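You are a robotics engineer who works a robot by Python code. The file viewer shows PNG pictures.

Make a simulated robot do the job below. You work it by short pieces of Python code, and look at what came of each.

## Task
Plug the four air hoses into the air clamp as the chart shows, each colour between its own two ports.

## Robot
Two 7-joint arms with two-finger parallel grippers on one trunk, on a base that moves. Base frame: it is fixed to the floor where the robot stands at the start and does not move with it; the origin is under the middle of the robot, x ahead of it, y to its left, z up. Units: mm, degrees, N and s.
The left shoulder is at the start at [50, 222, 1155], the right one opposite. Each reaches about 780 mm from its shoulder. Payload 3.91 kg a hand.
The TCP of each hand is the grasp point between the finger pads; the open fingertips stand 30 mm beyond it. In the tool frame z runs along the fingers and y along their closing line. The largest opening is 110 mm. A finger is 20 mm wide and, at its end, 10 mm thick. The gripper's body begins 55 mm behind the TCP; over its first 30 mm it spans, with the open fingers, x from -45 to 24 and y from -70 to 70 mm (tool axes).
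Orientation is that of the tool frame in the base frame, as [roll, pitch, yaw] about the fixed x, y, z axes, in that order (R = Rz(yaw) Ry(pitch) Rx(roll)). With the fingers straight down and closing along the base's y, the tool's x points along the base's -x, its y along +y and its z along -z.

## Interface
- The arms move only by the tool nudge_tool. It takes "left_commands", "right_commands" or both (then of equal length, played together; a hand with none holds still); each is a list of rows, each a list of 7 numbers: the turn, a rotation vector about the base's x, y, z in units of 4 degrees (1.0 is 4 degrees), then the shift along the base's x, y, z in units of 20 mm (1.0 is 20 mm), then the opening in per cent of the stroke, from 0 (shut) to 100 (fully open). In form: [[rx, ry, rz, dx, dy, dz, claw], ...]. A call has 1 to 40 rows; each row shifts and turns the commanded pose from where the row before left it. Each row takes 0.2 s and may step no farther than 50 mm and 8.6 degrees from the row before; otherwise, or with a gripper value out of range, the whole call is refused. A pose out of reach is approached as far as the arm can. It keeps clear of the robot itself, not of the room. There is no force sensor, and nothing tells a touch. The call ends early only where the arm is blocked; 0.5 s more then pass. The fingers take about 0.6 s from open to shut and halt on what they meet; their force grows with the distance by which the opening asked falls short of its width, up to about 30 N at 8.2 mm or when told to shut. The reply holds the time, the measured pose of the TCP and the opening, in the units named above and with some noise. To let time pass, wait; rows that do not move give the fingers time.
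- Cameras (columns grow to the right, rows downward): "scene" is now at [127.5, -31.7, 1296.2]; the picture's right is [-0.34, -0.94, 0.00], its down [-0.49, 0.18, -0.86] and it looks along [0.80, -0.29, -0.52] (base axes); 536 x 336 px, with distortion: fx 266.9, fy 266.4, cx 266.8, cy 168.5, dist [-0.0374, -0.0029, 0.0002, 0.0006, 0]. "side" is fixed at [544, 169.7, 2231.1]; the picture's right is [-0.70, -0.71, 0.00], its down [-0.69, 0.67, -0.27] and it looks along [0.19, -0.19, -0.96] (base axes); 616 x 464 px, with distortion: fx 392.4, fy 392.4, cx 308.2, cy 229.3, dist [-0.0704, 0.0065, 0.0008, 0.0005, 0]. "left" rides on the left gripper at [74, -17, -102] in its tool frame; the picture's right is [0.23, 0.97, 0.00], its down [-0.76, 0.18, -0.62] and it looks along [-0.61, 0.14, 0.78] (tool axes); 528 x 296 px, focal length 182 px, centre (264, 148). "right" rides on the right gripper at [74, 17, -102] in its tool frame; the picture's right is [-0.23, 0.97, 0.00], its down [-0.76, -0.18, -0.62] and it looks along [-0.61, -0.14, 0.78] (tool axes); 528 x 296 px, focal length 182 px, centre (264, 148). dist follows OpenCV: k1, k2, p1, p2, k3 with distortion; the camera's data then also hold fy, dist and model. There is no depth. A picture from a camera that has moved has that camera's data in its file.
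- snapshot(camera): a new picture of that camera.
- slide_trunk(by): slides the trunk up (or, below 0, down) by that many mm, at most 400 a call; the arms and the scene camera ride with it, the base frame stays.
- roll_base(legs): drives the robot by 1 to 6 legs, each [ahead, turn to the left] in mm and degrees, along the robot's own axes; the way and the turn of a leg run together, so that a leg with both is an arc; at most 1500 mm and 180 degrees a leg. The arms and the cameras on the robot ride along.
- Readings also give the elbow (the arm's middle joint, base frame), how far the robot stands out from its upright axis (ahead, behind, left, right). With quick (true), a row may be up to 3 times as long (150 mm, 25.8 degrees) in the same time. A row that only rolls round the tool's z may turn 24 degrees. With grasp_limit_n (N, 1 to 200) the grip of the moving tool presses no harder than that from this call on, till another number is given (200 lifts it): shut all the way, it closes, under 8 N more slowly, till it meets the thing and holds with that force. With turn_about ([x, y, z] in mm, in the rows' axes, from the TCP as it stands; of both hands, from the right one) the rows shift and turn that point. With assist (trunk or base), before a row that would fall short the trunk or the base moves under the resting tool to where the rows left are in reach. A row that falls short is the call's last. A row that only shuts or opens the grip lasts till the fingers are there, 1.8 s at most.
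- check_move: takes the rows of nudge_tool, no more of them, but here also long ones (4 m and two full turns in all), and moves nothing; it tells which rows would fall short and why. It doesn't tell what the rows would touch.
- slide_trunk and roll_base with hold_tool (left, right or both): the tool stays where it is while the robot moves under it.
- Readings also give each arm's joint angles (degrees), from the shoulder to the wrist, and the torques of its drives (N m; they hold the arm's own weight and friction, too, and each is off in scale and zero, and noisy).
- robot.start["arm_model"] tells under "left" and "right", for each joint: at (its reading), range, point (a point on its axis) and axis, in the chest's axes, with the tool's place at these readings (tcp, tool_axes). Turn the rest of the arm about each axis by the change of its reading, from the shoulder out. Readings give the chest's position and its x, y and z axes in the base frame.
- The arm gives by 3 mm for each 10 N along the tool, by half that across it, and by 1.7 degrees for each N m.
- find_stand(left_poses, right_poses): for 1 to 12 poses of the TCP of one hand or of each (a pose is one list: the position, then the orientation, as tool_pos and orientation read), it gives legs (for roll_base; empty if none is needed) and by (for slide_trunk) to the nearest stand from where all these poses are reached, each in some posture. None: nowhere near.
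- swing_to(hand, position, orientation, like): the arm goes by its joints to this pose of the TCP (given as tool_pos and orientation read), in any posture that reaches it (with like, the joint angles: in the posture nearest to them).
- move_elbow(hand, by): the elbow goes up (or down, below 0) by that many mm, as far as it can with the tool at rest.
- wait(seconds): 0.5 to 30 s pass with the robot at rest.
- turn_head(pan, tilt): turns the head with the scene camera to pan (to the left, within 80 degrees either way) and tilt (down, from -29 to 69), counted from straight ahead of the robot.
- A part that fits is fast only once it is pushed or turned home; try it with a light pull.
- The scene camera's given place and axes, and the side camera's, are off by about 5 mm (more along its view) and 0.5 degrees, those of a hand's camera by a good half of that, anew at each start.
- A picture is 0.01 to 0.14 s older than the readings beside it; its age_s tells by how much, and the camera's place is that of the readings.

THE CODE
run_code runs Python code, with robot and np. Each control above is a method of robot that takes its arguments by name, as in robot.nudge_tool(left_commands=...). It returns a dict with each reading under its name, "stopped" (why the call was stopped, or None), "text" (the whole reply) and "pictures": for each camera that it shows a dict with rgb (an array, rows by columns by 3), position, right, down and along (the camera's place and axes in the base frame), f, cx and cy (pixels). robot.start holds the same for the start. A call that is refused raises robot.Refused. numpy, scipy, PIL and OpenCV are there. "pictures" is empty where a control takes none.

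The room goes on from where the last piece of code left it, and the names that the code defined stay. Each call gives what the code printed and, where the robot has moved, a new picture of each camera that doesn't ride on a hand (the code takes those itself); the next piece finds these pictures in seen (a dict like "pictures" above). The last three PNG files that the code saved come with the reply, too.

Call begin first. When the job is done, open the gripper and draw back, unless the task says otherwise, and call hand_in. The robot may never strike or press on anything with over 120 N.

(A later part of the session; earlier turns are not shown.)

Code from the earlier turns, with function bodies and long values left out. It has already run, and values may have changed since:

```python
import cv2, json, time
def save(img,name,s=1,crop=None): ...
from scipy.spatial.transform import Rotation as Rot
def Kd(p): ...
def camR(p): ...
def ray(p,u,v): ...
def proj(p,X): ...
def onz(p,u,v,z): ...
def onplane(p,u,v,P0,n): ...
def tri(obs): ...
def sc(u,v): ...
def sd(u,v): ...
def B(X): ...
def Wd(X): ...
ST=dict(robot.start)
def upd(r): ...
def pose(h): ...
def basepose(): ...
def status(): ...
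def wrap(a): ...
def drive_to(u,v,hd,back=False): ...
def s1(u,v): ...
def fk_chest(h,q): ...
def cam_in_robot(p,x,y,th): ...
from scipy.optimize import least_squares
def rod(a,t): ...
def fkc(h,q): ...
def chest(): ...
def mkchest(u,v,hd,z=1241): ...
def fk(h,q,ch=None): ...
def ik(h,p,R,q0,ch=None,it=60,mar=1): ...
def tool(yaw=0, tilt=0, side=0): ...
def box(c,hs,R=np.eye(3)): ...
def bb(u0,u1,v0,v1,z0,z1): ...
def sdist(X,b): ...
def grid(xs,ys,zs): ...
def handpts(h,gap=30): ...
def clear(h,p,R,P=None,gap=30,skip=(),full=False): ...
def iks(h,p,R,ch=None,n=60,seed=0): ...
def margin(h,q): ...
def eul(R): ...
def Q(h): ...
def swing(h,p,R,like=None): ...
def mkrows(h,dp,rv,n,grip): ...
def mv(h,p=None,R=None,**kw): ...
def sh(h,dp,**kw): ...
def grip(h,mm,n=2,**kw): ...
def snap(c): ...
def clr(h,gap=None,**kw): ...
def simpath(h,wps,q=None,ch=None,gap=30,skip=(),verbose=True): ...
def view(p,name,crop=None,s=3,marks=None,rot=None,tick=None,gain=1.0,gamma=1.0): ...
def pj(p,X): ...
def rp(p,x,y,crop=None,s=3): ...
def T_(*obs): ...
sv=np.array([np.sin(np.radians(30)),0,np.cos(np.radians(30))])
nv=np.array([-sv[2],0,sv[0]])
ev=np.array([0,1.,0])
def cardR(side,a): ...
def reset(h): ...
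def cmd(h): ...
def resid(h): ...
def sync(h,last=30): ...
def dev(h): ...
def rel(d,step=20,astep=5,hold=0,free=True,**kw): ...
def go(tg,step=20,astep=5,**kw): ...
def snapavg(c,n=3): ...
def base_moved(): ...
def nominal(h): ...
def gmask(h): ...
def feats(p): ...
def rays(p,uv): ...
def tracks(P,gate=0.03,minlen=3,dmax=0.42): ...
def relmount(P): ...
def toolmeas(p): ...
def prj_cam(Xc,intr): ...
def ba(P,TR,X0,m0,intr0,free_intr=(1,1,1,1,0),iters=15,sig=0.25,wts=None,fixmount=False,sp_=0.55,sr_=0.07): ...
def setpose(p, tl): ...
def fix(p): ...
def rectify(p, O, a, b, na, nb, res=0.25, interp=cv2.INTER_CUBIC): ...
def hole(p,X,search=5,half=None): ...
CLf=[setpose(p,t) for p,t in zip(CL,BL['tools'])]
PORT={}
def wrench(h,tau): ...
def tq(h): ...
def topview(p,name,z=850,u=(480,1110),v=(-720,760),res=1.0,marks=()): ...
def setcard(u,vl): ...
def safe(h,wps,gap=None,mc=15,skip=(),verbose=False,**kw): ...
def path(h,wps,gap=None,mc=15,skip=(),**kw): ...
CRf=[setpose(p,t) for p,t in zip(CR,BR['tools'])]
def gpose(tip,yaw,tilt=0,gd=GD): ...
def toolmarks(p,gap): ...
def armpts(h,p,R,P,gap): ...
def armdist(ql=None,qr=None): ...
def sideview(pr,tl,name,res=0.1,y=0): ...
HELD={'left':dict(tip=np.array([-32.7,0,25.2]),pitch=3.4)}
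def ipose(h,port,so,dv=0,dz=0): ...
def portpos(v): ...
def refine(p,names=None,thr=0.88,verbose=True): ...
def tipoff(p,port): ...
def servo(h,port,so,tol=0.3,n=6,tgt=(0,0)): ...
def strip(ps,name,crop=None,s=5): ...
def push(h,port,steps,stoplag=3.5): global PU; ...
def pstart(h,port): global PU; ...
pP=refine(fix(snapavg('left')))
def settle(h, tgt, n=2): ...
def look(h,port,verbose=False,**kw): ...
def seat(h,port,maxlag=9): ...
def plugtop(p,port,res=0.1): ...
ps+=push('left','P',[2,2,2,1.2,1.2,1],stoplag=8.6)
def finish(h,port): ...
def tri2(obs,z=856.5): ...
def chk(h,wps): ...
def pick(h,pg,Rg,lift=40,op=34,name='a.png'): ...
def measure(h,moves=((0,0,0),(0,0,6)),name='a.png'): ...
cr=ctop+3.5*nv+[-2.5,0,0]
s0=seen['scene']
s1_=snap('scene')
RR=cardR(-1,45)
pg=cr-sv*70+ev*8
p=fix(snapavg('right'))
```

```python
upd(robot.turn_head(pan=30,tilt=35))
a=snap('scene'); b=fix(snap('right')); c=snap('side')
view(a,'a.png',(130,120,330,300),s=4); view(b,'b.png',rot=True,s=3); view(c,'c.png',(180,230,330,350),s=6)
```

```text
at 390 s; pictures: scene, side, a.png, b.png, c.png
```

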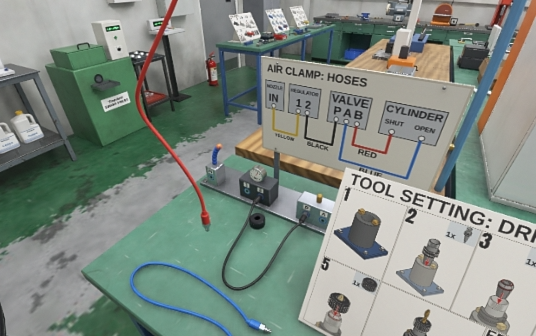

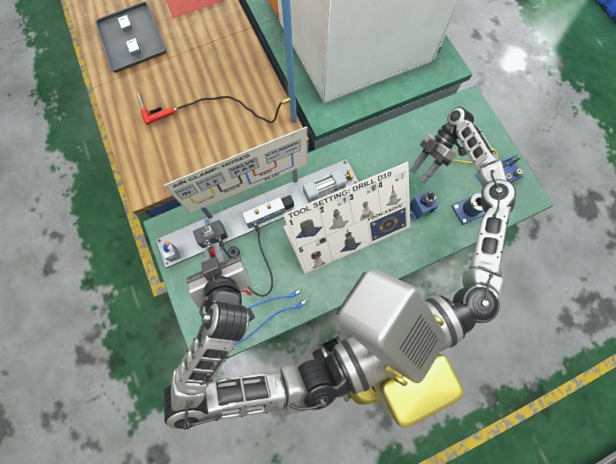

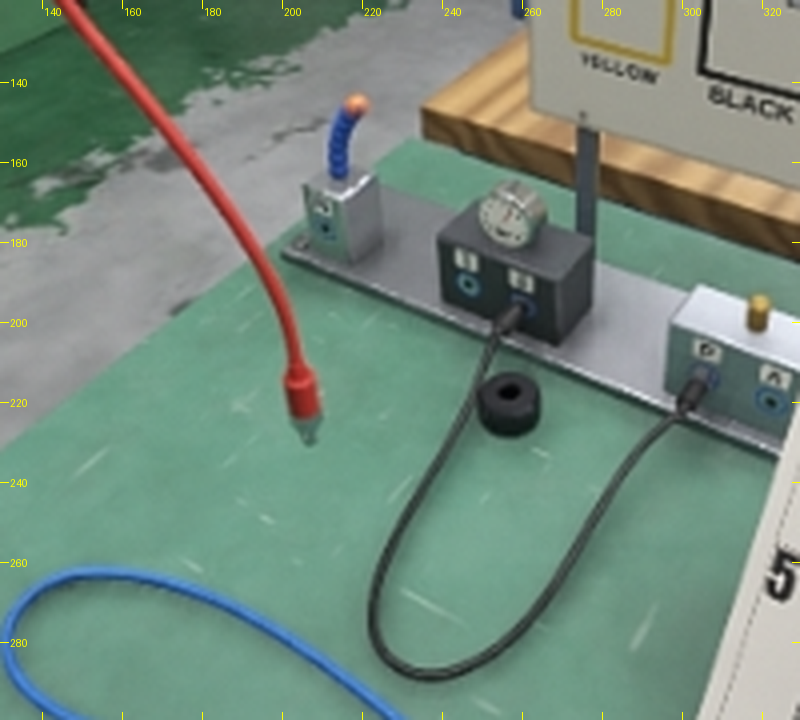

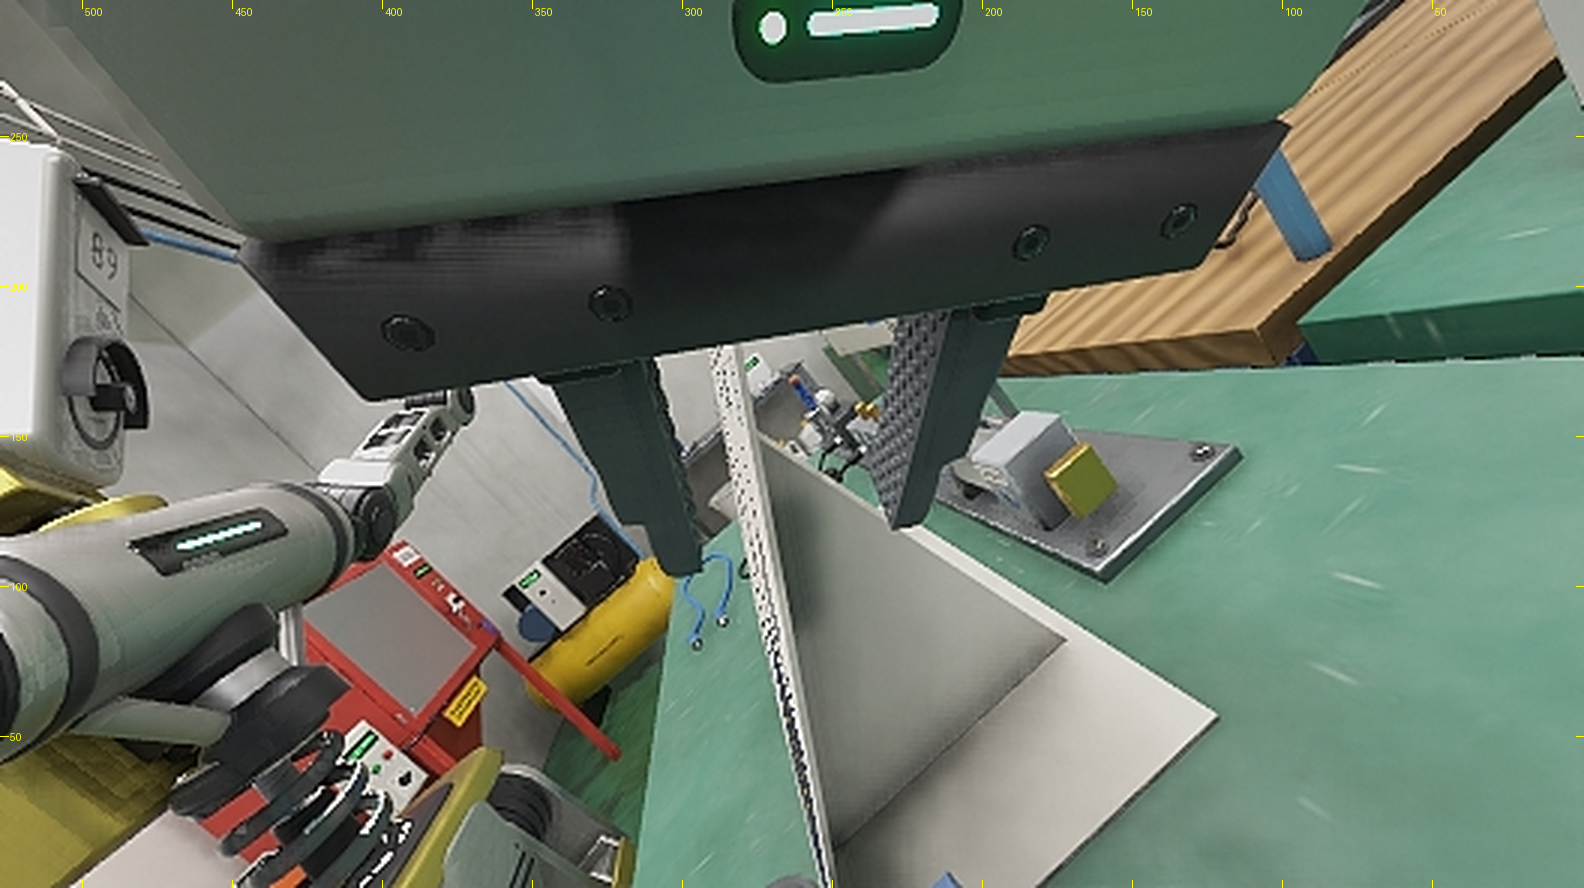

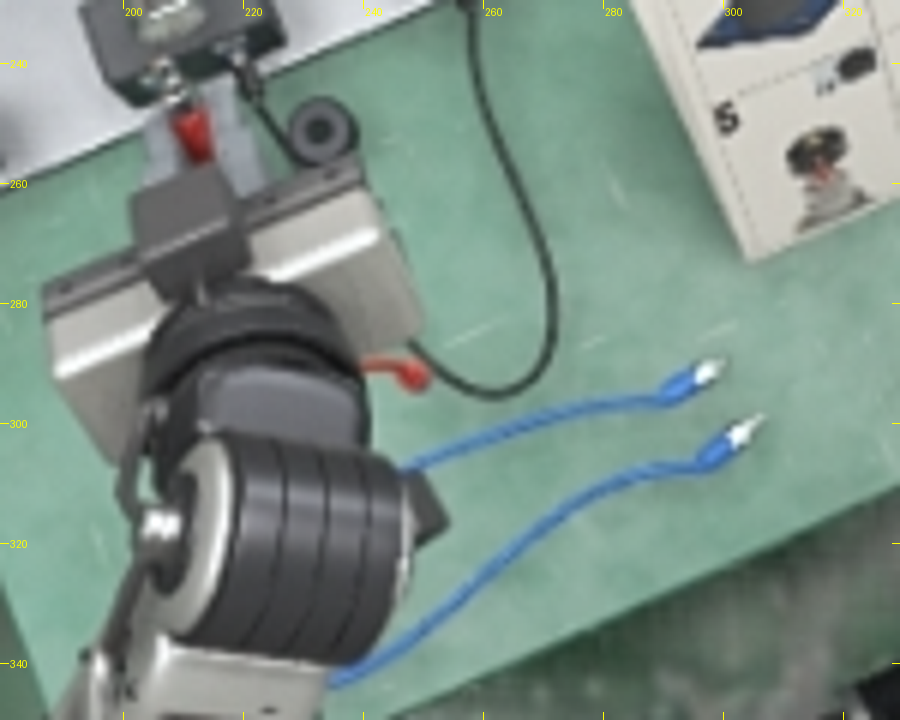

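```python
upd(robot.turn_head(pan=0,tilt=45))
pg=pg+1.0*nv
mv('right',pg,RR,step=10,hold=1); p=fix(snapavg('right')); tp,tR=p['tl']
view(p,'a.png',(190,20,340,190),s=4,rot=True,marks=[pj(p,[tp+tR@[0,0,30],tp+tR@[0,0,-30]])])
t0=tq('right'); print(grip('right',0,n=6))
for i in range(4):
    sh('right',[-35,0,0],step=6,free=False); print(dev('right'),ST['right_finger_gap'])
p=fix(snapavg('right')); view(p,'b.png',rot=True,s=2); status()
```

```text
2.7
[ 1.43  0.06  1.02  0.02 -0.04 -0.25] 2.7
[ 0.64  0.31  1.32  0.02 -0.04 -0.25] 2.7
[ 1.84 -0.51  1.82 -0.1  -0.07 -0.42] 2.7
[ 1.08 -0.03  1.72  0.02 -0.04 -0.15] 2.7
t 401.7 base [296.79 155.12   0.6 ] chest [ 295.95  153.64 1239.4 ] trunk [-482.0, 1.0] out [439.0, 293.0, 555.0, 570.0]
left [ 676.41  462.19 1419.9 ] x [-0.639, -0.002, -0.769] z [0.769, -0.006, -0.639] gap 12.2 elb [ 430.24  642.69 1339.9 ] q [136.4, 67.0, -76.0, 111.0, 93.0, -99.7, 43.7]
right [ 629.98 -144.03 1057.6 ] x [-0.355, -0.706, -0.613] z [-0.351, 0.708, -0.612] gap 2.7 elb [ 426.1  -356.18 1243.  ] q [97.6, 79.3, -111.2, 98.9, 141.2, -86.4, -65.4]
at 402 s; pictures: scene, side, a.png, b.png
```

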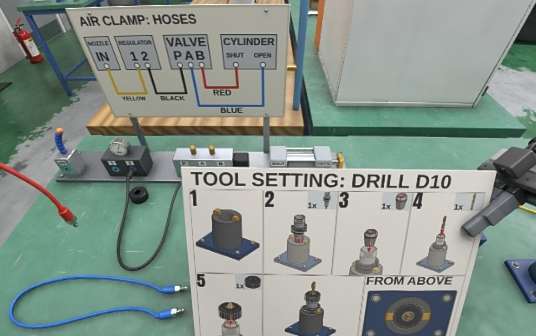

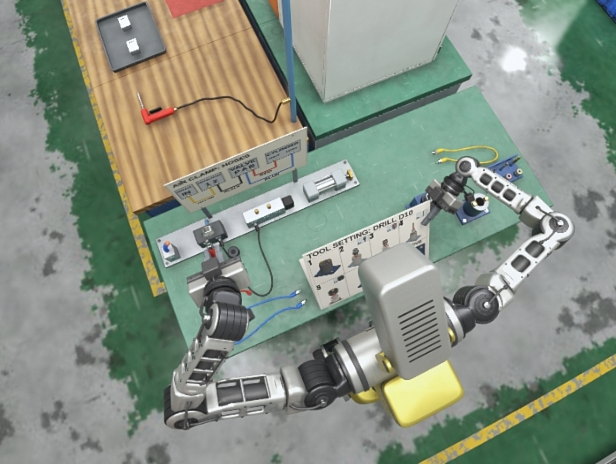

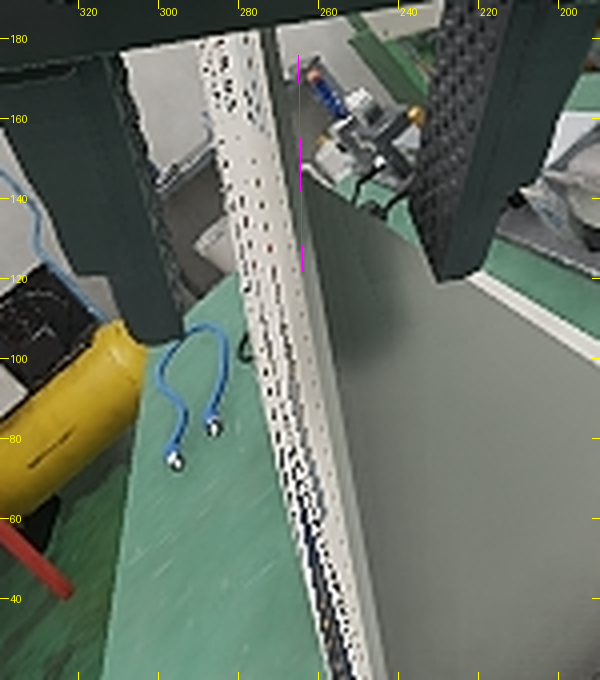

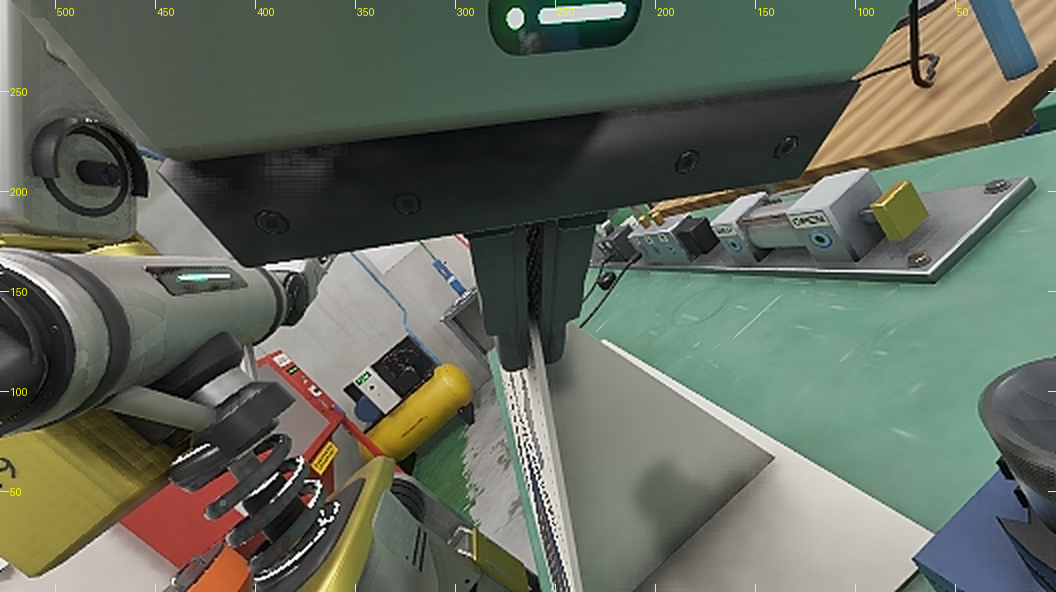

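```python
CARDG=cmd('right'); print(CARDG[0])
grip('right',50,n=3); sh('right',-ev*45+sv*25,step=8)
setcard(513,268)
grip('right',110)
wr=[([680,-200,1180],tool(60,-25)),([780,-40,1180],tool(10,-5)),([820,60,1060],tool(0,-5))]
path('right',wr,hold=1,mc=20)
CV=[]
for w in (([820,60,1060],tool(0,-5)),([835,75,990],tool(0,-10)),([835,110,980],tool(15,-5)),([835,160,990],tool(-10,-5)),([835,20,980],tool(20,-10)),([830,200,1010],tool(0,-5))):
    path('right',[w],hold=1,mc=20); CV.append(fix(snapavg('right'))); print(clr('right')[:2],B(ST['right_elbow']))
view(CV[1],'a.png',rot=True); view(CV[5],'b.png',rot=True)
```

```text
[ 628.9  -144.   1055.88]
[(57.9, 'cam', 'card'), (110.1, 'body', 'hchart')] [ 624.97 -165.16 1301.6 ]
[(44.4, 'finger', 'cyl'), (52.1, 'cam', 'card')] [ 638.33 -140.95 1264.5 ]
[(26.7, 'finger', 'cyl'), (59.1, 'cam', 'card')] [ 645.29 -110.91 1246.4 ]
[(41.0, 'finger', 'valve'), (51.0, 'cam', 'rib1')] [ 642.52  -55.02 1250.3 ]
[(23.9, 'finger', 'cyl'), (57.0, 'cam', 'card')] [ 620.11 -192.2  1263.4 ]
[(49.6, 'cam', 'card'), (61.0, 'finger', 'sil')] [ 644.68  -27.59 1257.7 ]
at 422 s; pictures: scene, side, a.png, b.png
```

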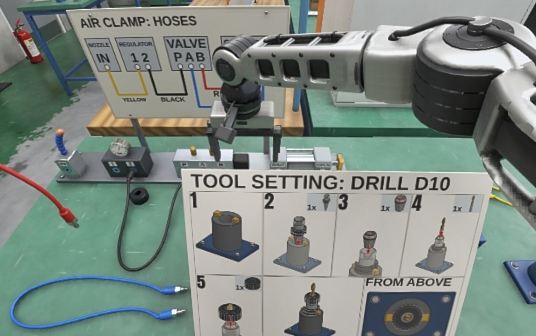

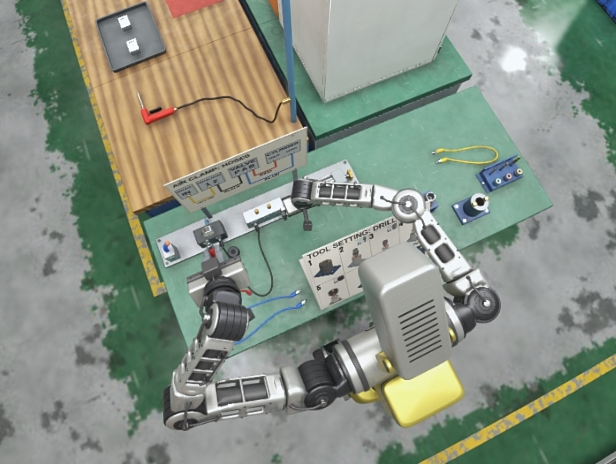

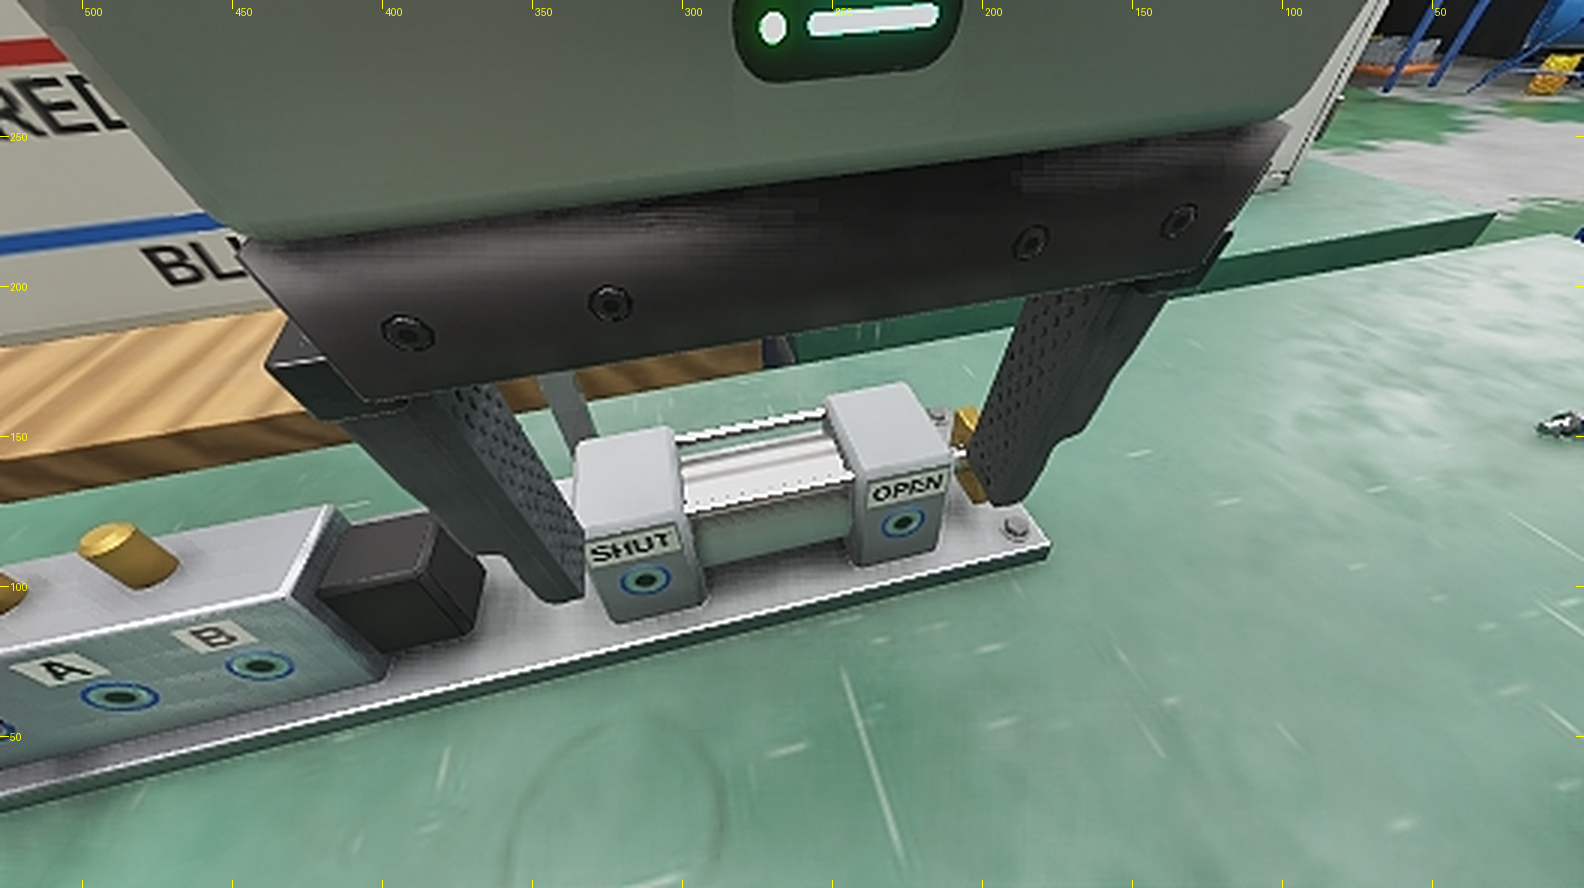

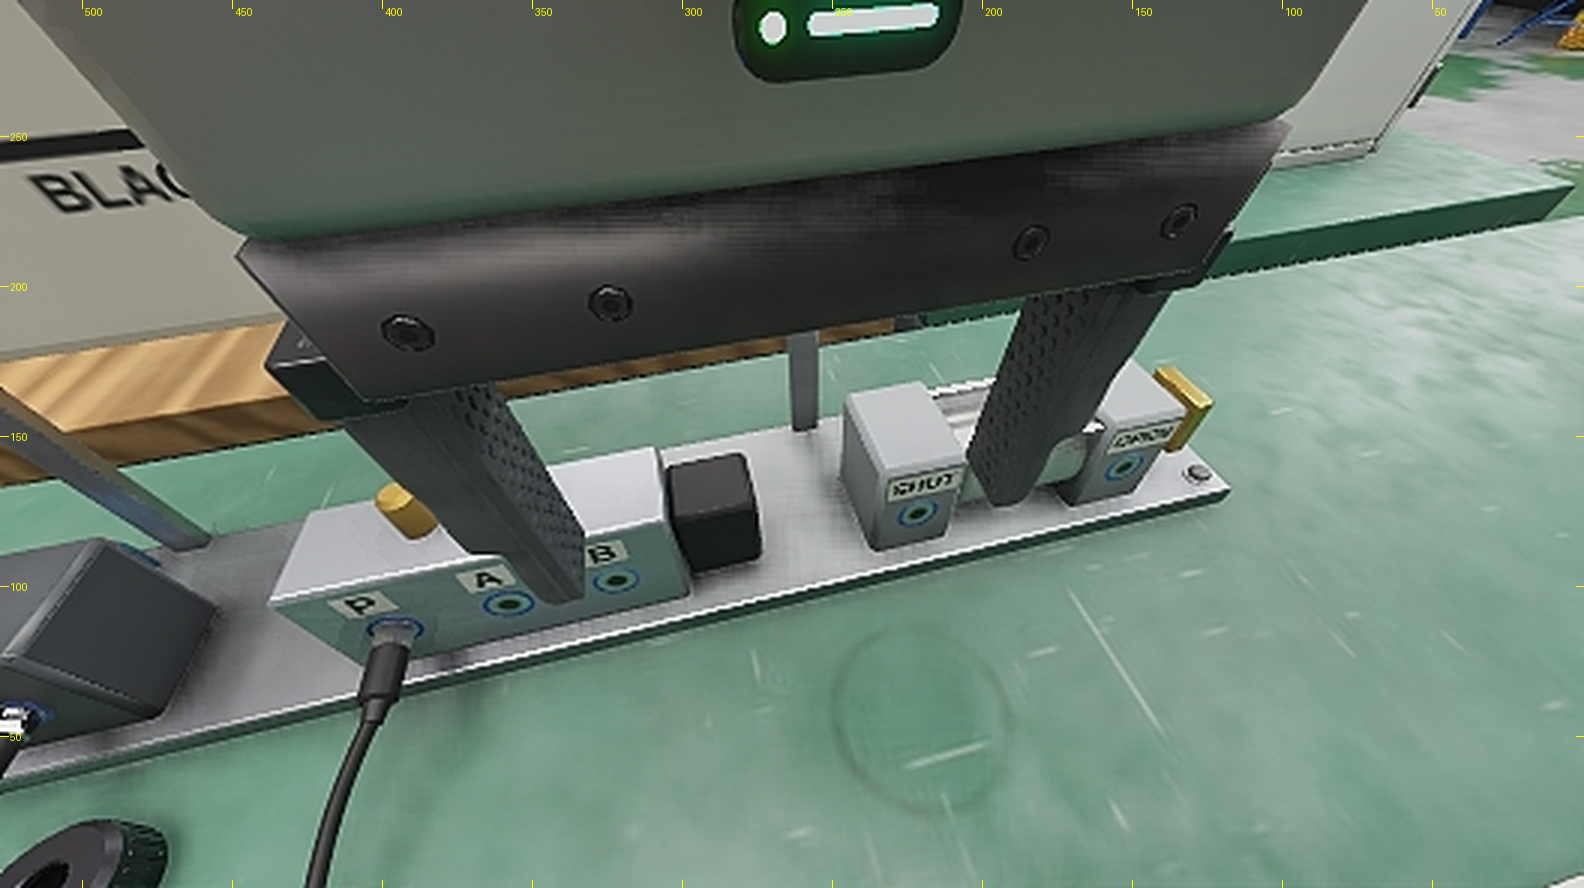

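```python
PORT['SHUT']=T_(rp(CV[1],645,580),rp(CV[5],917,513))[0]; PORT['OPEN']=T_(rp(CV[1],903,523),rp(CV[5],1123,468))[0]
print(PORT['SHUT'],PORT['OPEN'])
for it in range(2):
    ob=[]
    for i,p in enumerate(CV):
        for k in ('A','B','SHUT','OPEN'):
            uv=pj(p,PORT[k])[0]
            if 8<uv[0]<520 and 8<uv[1]<200:
                Y,s,im=hole(p,PORT[k],search=4)
                if s>0.9: ob.append((i,k,pj(p,Y)[0]))
    TM=[toolmeas(p['raw']) for p in CV]
    def mk(x,i): return setpose(CV[i],(TM[i][0]+x[6+6*i:9+6*i],Rot.from_rotvec(np.radians(x[9+6*i:12+6*i])).as_matrix()@TM[i][1]))
    def f(x):
        PP=dict(PORT); PP['SHUT']=x[:3]; PP['OPEN']=x[3:6]; qs=[mk(x,i) for i in range(len(CV))]
        return np.r_[np.concatenate([(pj(qs[i],PP[k])[0]-uv)/0.1 for i,k,uv in ob]),x[6:]/np.tile([.7]*3+[.1]*3,len(CV))]
    r=least_squares(f,np.r_[PORT['SHUT'],PORT['OPEN'],np.zeros(6*len(CV))],loss='soft_l1',f_scale=2)
    PORT['SHUT']=r.x[:3];PORT['OPEN']=r.x[3:6]; CV=[mk(r.x,i) for i in range(len(CV))]
    print(r.x[:6],len(ob),np.abs(r.fun[:2*len(ob)]).max()*.1); 
print(r.x[6:].reshape(-1,6)); print(portpos(PORT['SHUT'][1]),portpos(PORT['OPEN'][1]))
refs={'IN':CLf[2-1],'1':CLf[2],'2':CLf[2],'P':CRf[6],'A':CRf[6],'B':CV[5],'SHUT':CV[1],'OPEN':CV[1]}
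ims=[rectify(refs[k],PORT[k]+[0,0,10],[0,-1,0],[0,0,-1],25,25,0.25) for k in refs]
save(np.hstack(ims),'a.png')
```

```text
[884.08 130.12 891.49] [884.52  19.62 890.51]
[883.38 129.82 891.38 883.69  19.77 891.61] 22 0.1392274393993489
[883.38 129.82 891.38 883.7   19.76 891.59] 22 0.13469797538755302
[[ 0.08  0.75  0.06  0.02 -0.01  0.03]
 [-0.63  0.04 -0.1  -0.04  0.02  0.08]
 [-0.21 -0.02 -0.53  0.02  0.02  0.01]
 [ 0.18  0.51  0.29  0.01 -0.01 -0.03]
 [-0.27  0.07 -0.13  0.07  0.01 -0.11]
 [-0.03  0.01  0.05 -0.08 -0.    0.09]]
[883.03 129.82 891.9 ] [883.42  19.76 891.9 ]
at 422 s; pictures: a.png
```

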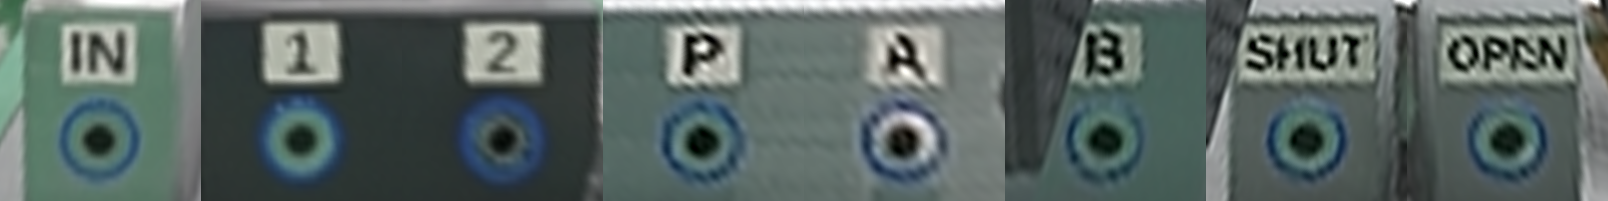

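```python
PORT['SHUT']=portpos(129.8); PORT['OPEN']=portpos(19.8)
refs['B']=CV[1]
LZ=np.array([0,0,21.5]); LW={k:(17 if k in('SHUT','OPEN') else 11) for k in PORT}
def gray(im): return im.astype(np.float32).mean(2)
TPL={k:cv2.GaussianBlur(gray(rectify(refs[k],PORT[k]+LZ,[0,-1,0],[0,0,-1],LW[k]+4,9+4,0.25)),(0,0),1.5) for k in PORT}
def closedmask(h):
    m=np.full((296,528),255,np.uint8)
    polys=[[[0,296],[0,262],[50,210],[103,158],[405,202],[440,255],[470,296]],[[312,190],[298,135],[289,130],[286,112],[274,109],[268,135],[268,185]],[[251,182],[255,105],[243,103],[238,121],[232,121],[220,165],[214,167],[214,176]],[[250,154],[262,154],[274,112],[270,95],[254,100]]]
    for q in polys:
        q=np.array(q,np.int32)
        if h=='right': q[:,0]=527-q[:,0]; q[:,1]+=2
        cv2.fillPoly(m,[q],0)
    return cv2.erode(m,np.ones((5,5),np.uint8))
CM={h:closedmask(h) for h in('left','right')}
def label(p,k):
    X=PORT[k]+LZ; im=gray(rectify(p,X,[0,-1,0],[0,0,-1],LW[k],9,0.25))
    q=dict(p); q['rgb']=CM[p['cam']] if p.get('gap',0)<20 else gmask(p['cam']); m=(rectify(q,X,[0,-1,0],[0,0,-1],LW[k],9,0.25,cv2.INTER_NEAREST)>0).astype(np.float32)
    if m.sum()<1500: return None
    c=cv2.matchTemplate(TPL[k],cv2.GaussianBlur(im,(0,0),1.0),cv2.TM_CCOEFF_NORMED,mask=m); c[~np.isfinite(c)]=-1
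    j,i=np.unravel_index(c.argmax(),c.shape); s=c[j,i]
    if not(0<i<c.shape[1]-1 and 0<j<c.shape[0]-1): return None
    ii=i+.5*(c[j,i-1]-c[j,i+1])/(c[j,i-1]-2*s+c[j,i+1]); jj=j+.5*(c[j-1,i]-c[j+1,i])/(c[j-1,i]-2*s+c[j+1,i])
    return X+np.array([0,ii*.25-4,jj*.25-4]),s
def refine(p,names=None,thr=0.88,verbose=True,labels=True):
    obs=[]
    for k in (PORT if names is None else names):
        uv=pj(p,PORT[k])[0]
        if not(8<uv[0]<520 and 8<uv[1]<200): continue
        Y,s,im=hole(p,PORT[k],search=4)
        if s>thr: obs.append((k,PORT[k],pj(p,Y)[0],s,0.15))
    if labels:
      for k in PORT:
        uv=pj(p,PORT[k]+LZ)[0]
        if not(15<uv[0]<512 and 12<uv[1]<215): continue
        o=label(p,k)
        if o is not None and o[1]>0.85: obs.append(('L'+k,PORT[k]+LZ,pj(p,o[0])[0],o[1],0.35))
    tp,tR=toolmeas(p['raw'])
    def mk(x): return setpose(p,(tp+x[:3],Rot.from_rotvec(np.radians(x[3:])).as_matrix()@tR))
    def f(x):
        q=mk(x); return np.r_[np.concatenate([(pj(q,X)[0]-uv)/sg for k,X,uv,s,sg in obs]) if obs else [],x[:3]/0.7,x[3:]/0.1]
    r=least_squares(f,np.zeros(6),loss='soft_l1',f_scale=2.,x_scale=[1,1,1,.1,.1,.1]); q=mk(r.x); q['nobs']=len(obs)
    if verbose: print([(k,round(float(s),2),np.round(pj(q,X)[0]-uv,2).tolist()) for k,X,uv,s,sg in obs],'corr',r.x)
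    return q
for p in (ps[0],ps[-1],pP):
    a=refine(fix(p),['IN','1','A','B'],labels=False); b=refine(fix(p),[]); print(b['tl'][0]-a['tl'][0])
path('right',[([790,60,1180],tool(0,-5)),([640,-160,1260],tool(0,0))],mc=20)
```

```text
[('1', 0.98, [-0.03, 0.0]), ('A', 0.96, [-0.03, -0.07]), ('B', 0.95, [0.04, 0.06])] corr [ 0.93 -0.29 -1.05 -0.03  0.   -0.01]
[('L1', 0.98, [0.01, 0.03]), ('L2', 0.96, [-0.24, 0.0]), ('LB', 0.91, [0.13, -0.05])] corr [ 1.15 -0.1  -1.3   0.01  0.01 -0.04]
[ 0.23  0.19 -0.24]
[('1', 0.97, [-0.05, -0.0]), ('A', 0.96, [0.03, -0.06]), ('B', 0.93, [-0.01, 0.06])] corr [ 1.19 -0.33 -1.08 -0.06 -0.   -0.04]
[('L1', 0.99, [-0.04, 0.03]), ('L2', 0.97, [-0.2, 0.0]), ('LB', 0.92, [0.12, -0.04])] corr [ 1.4  -0.18 -1.33 -0.    0.01 -0.05]
[ 0.21  0.15 -0.24]
[('IN', 0.95, [-0.03, -0.03]), ('1', 0.96, [0.01, 0.03]), ('B', 0.94, [-0.04, -0.0])] corr [ 0.12 -1.38 -0.12 -0.11 -0.   -0.05]
[('L1', 0.96, [-0.22, 0.07]), ('LP', 0.89, [-0.07, -0.17])] corr [ 0.23 -1.18 -0.63 -0.03  0.01 -0.06]
[ 0.12  0.2  -0.51]
at 428 s; pictures: scene, side
```

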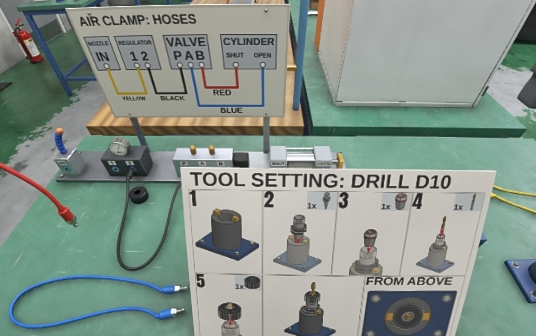

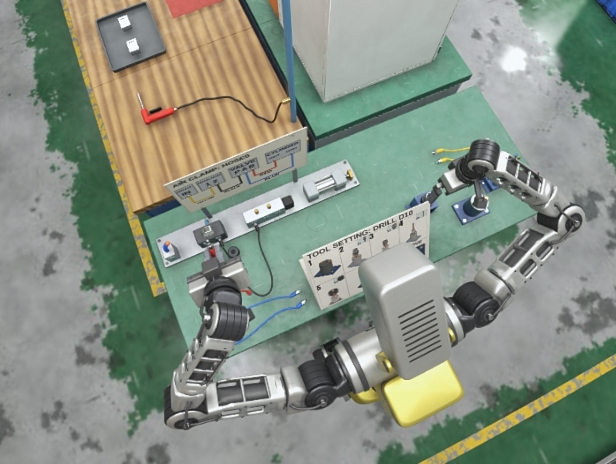

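```python
sa=snap('scene'); sb=snap('side')
print('lower plug',T_((sa,71,219),(sb,248.5,292.5)),cmd('left')[0])
path('right',[([720,-260,1200],tool(45,-20)),([780,-230,1130],tool(85,-35))],mc=25)
wl=[([790,420,1410],tool(0,-50)),([790,200,1400],tool(-15,-50)),([790,60,1390],tool(-30,-50))]
o=simpath('left',wl,gap=13); print([armdist(ql=x[3]) for x in o])
path('left',wl,step=8); upd(robot.wait(seconds=3))
p=fix(snap('right')); view(p,'a.png',rot=True)
```

```text
lower plug (array([ 646.98,  461.01, 1019.56]), array([1.32, 1.32])) [ 674.32  461.21 1419.8 ]
left [ 790.  420. 1410.] ok True margin 16.9 (222.9, 'finger', 'hchart') [128.17  52.19 -82.14  95.92  83.09 -88.82  42.77]
left [ 790.  200. 1400.] ok True margin 26.5 (213.5, 'finger', 'hchart') [126.2   25.27 -81.25  91.11  83.74 -82.56  54.14]
left [ 790.   60. 1390.] ok True margin 29.1 (208.0, 'finger', 'hchart') [123.19   6.08 -79.65  76.1   84.43 -74.15  46.45]
[np.float64(344.41341401155205), np.float64(344.41341401155205), np.float64(306.0112214120894)]
at 451 s; pictures: scene, side, a.png
```

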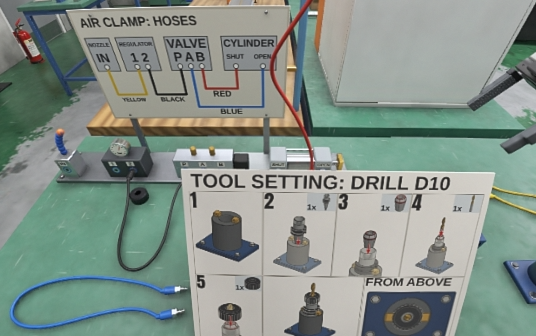

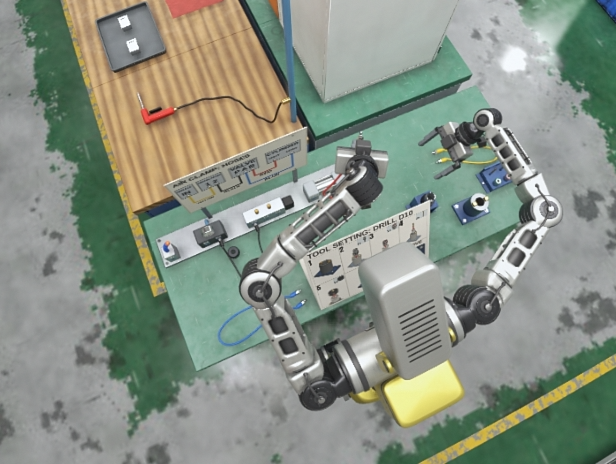

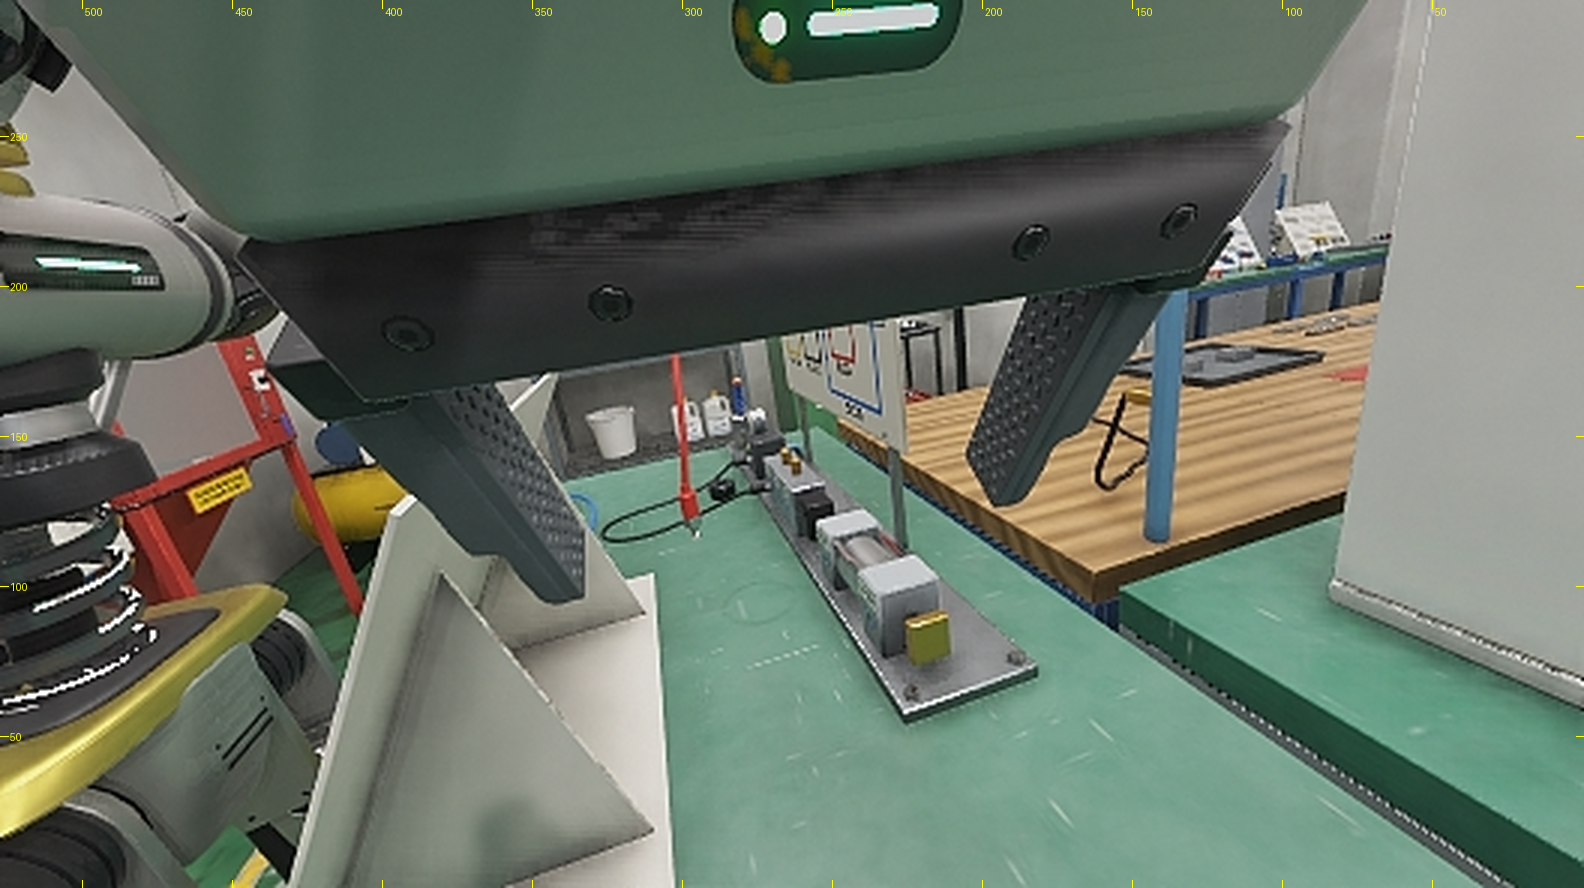

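```python
ims=[]
for w in (([815,40,1280],tool(-30,-45)),([815,80,1215],tool(-25,-35)),([812,150,1130],tool(-15,-20)),([805,225,1040],tool(0,-8))):
    path('left',[w],step=8,mc=20); upd(robot.wait(seconds=0.5)); p=fix(snap('right')); ims.append(np.array(view(p,None,(190,30,340,180),s=5,rot=True))); print(clr('left')[:2],armdist())
save(np.vstack([np.hstack(ims[:2]),np.hstack(ims[2:])]),'a.png')
```

```text
[(150.2, 'finger', 'hchart'), (160.4, 'cam', 'card')] 244.81716081216064
[(122.2, 'cam', 'card'), (130.9, 'finger', 'hchart')] 250.6387175113629
[(72.7, 'cam', 'card'), (105.5, 'body', 'card')] 297.60783156054555
[(24.2, 'cam', 'card'), (70.5, 'cam', 'rib1')] 344.3986356899058
at 466 s; pictures: scene, side, a.png
```

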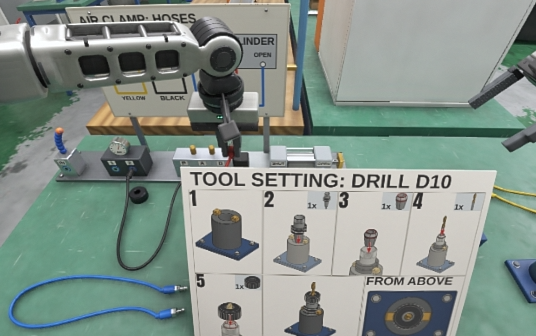

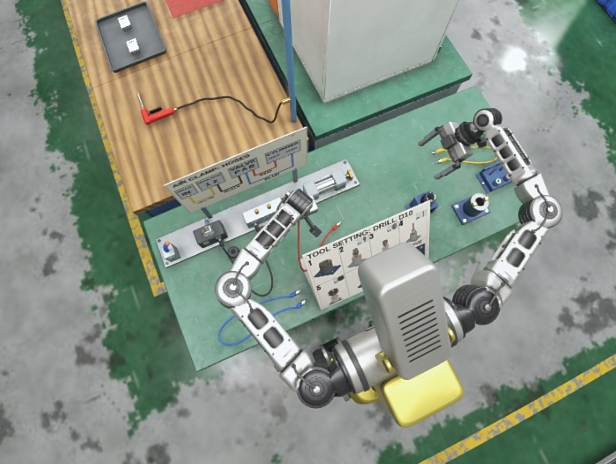

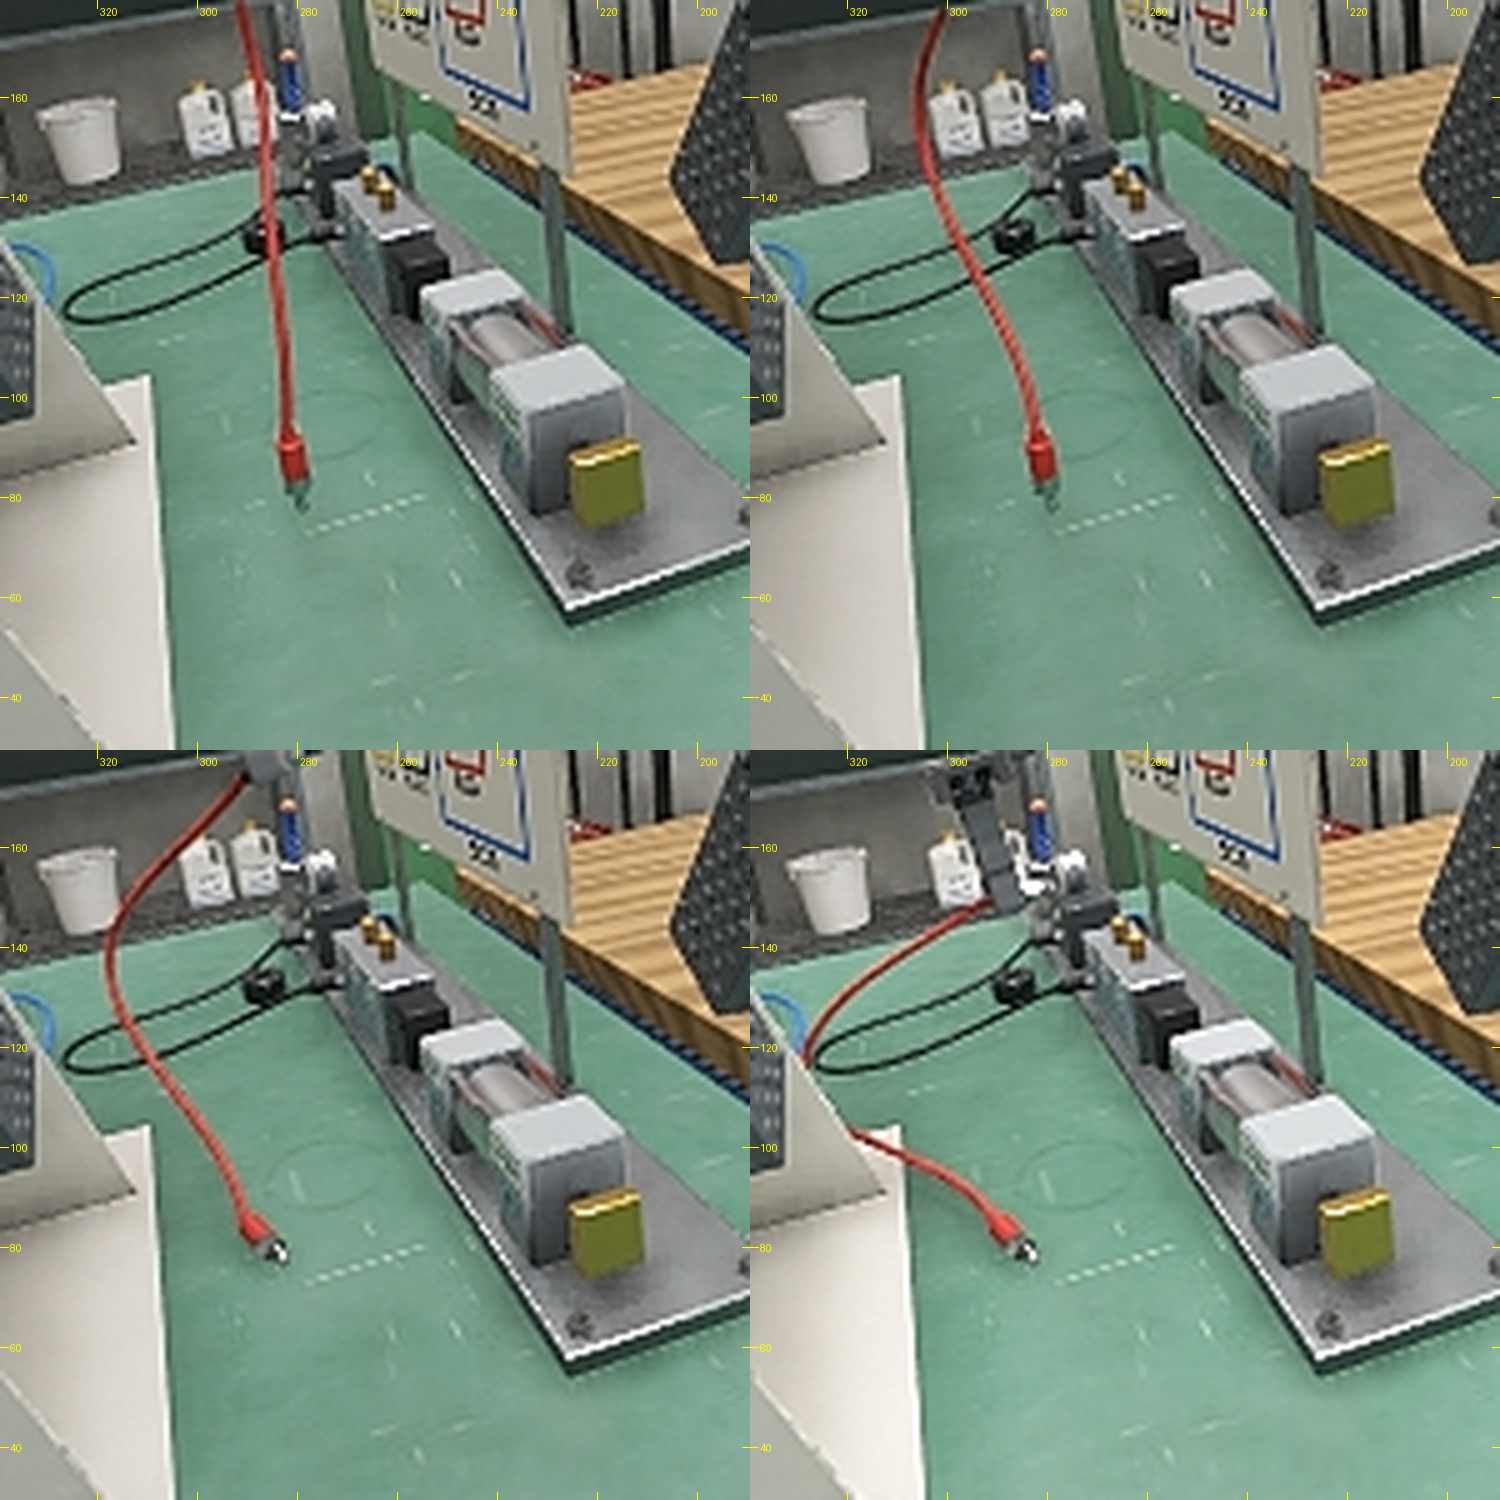

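```python
path('left',[([825,262,980],tool(0,-4.6)),ipose('left','B',20,0,10),ipose('left','B',12)],step=8,mc=15,hold=1)
print(clr('left'),Q('left'))
look('left','B',True)
p=servo('left','B',8); p=servo('left','B',3); look('left','B',True)
view(p,'a.png',(225,95,300,185),s=10,rot=True,marks=[pj(p,PORT['B']),pj(p,p['tl'][0]+p['tl'][1]@HELD['left']['tip'])])
view(p,'b.png',rot=True,s=2); print(clr('left'),Q('left'))
```

```text
[(26.8, 'body', 'sil'), (33.7, 'finger', 'bench'), (33.8, 'finger', 'valve'), (46.8, 'body', 'valve'), (49.7, 'finger', 'sil')] [  80.8   20.  -102.6   67.7   84.3  -69.2   49.3]
[('1', 0.89, [0.13, 0.19]), ('SHUT', 0.98, [-0.05, 0.06]), ('LP', 0.96, [-0.31, -0.83]), ('L2', 0.97, [-0.82, -0.54]), ('LSHUT', 0.9, [0.33, -0.1])] corr [ 1.3  -0.69 -0.89  0.12  0.01  0.04]
off [-11.47   1.66  -2.44] ang [-0.22 -0.17]
off [-7.72  0.   -0.53] ang [-0.25 -0.06]
off [-7.32  0.05 -0.01] ang [-0.24 -0.09]
off [-7.32  0.05 -0.01] ang [-0.23 -0.09]
off [-3.54 -0.2  -0.54] ang [-0.21 -0.09]
off [-2.59 -0.12  0.21] ang [-0.23 -0.06]
[('1', 0.94, [0.17, 0.12]), ('SHUT', 0.99, [-0.06, 0.03]), ('L1', 0.97, [-0.47, -0.2]), ('LP', 0.92, [-0.08, -0.49]), ('L2', 0.97, [-0.45, -0.13]), ('LSHUT', 0.9, [0.3, -0.08])] corr [ 0.51 -0.48 -1.71  0.03  0.03 -0.01]
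[(24.8, 'finger', 'valve'), (25.2, 'body', 'sil'), (37.2, 'finger', 'bench'), (40.8, 'finger', 'sil'), (50.2, 'body', 'valve')] [  80.8   18.5 -101.9   64.4   85.   -69.8   47.4]
at 473 s; pictures: scene, side, a.png, b.png
```

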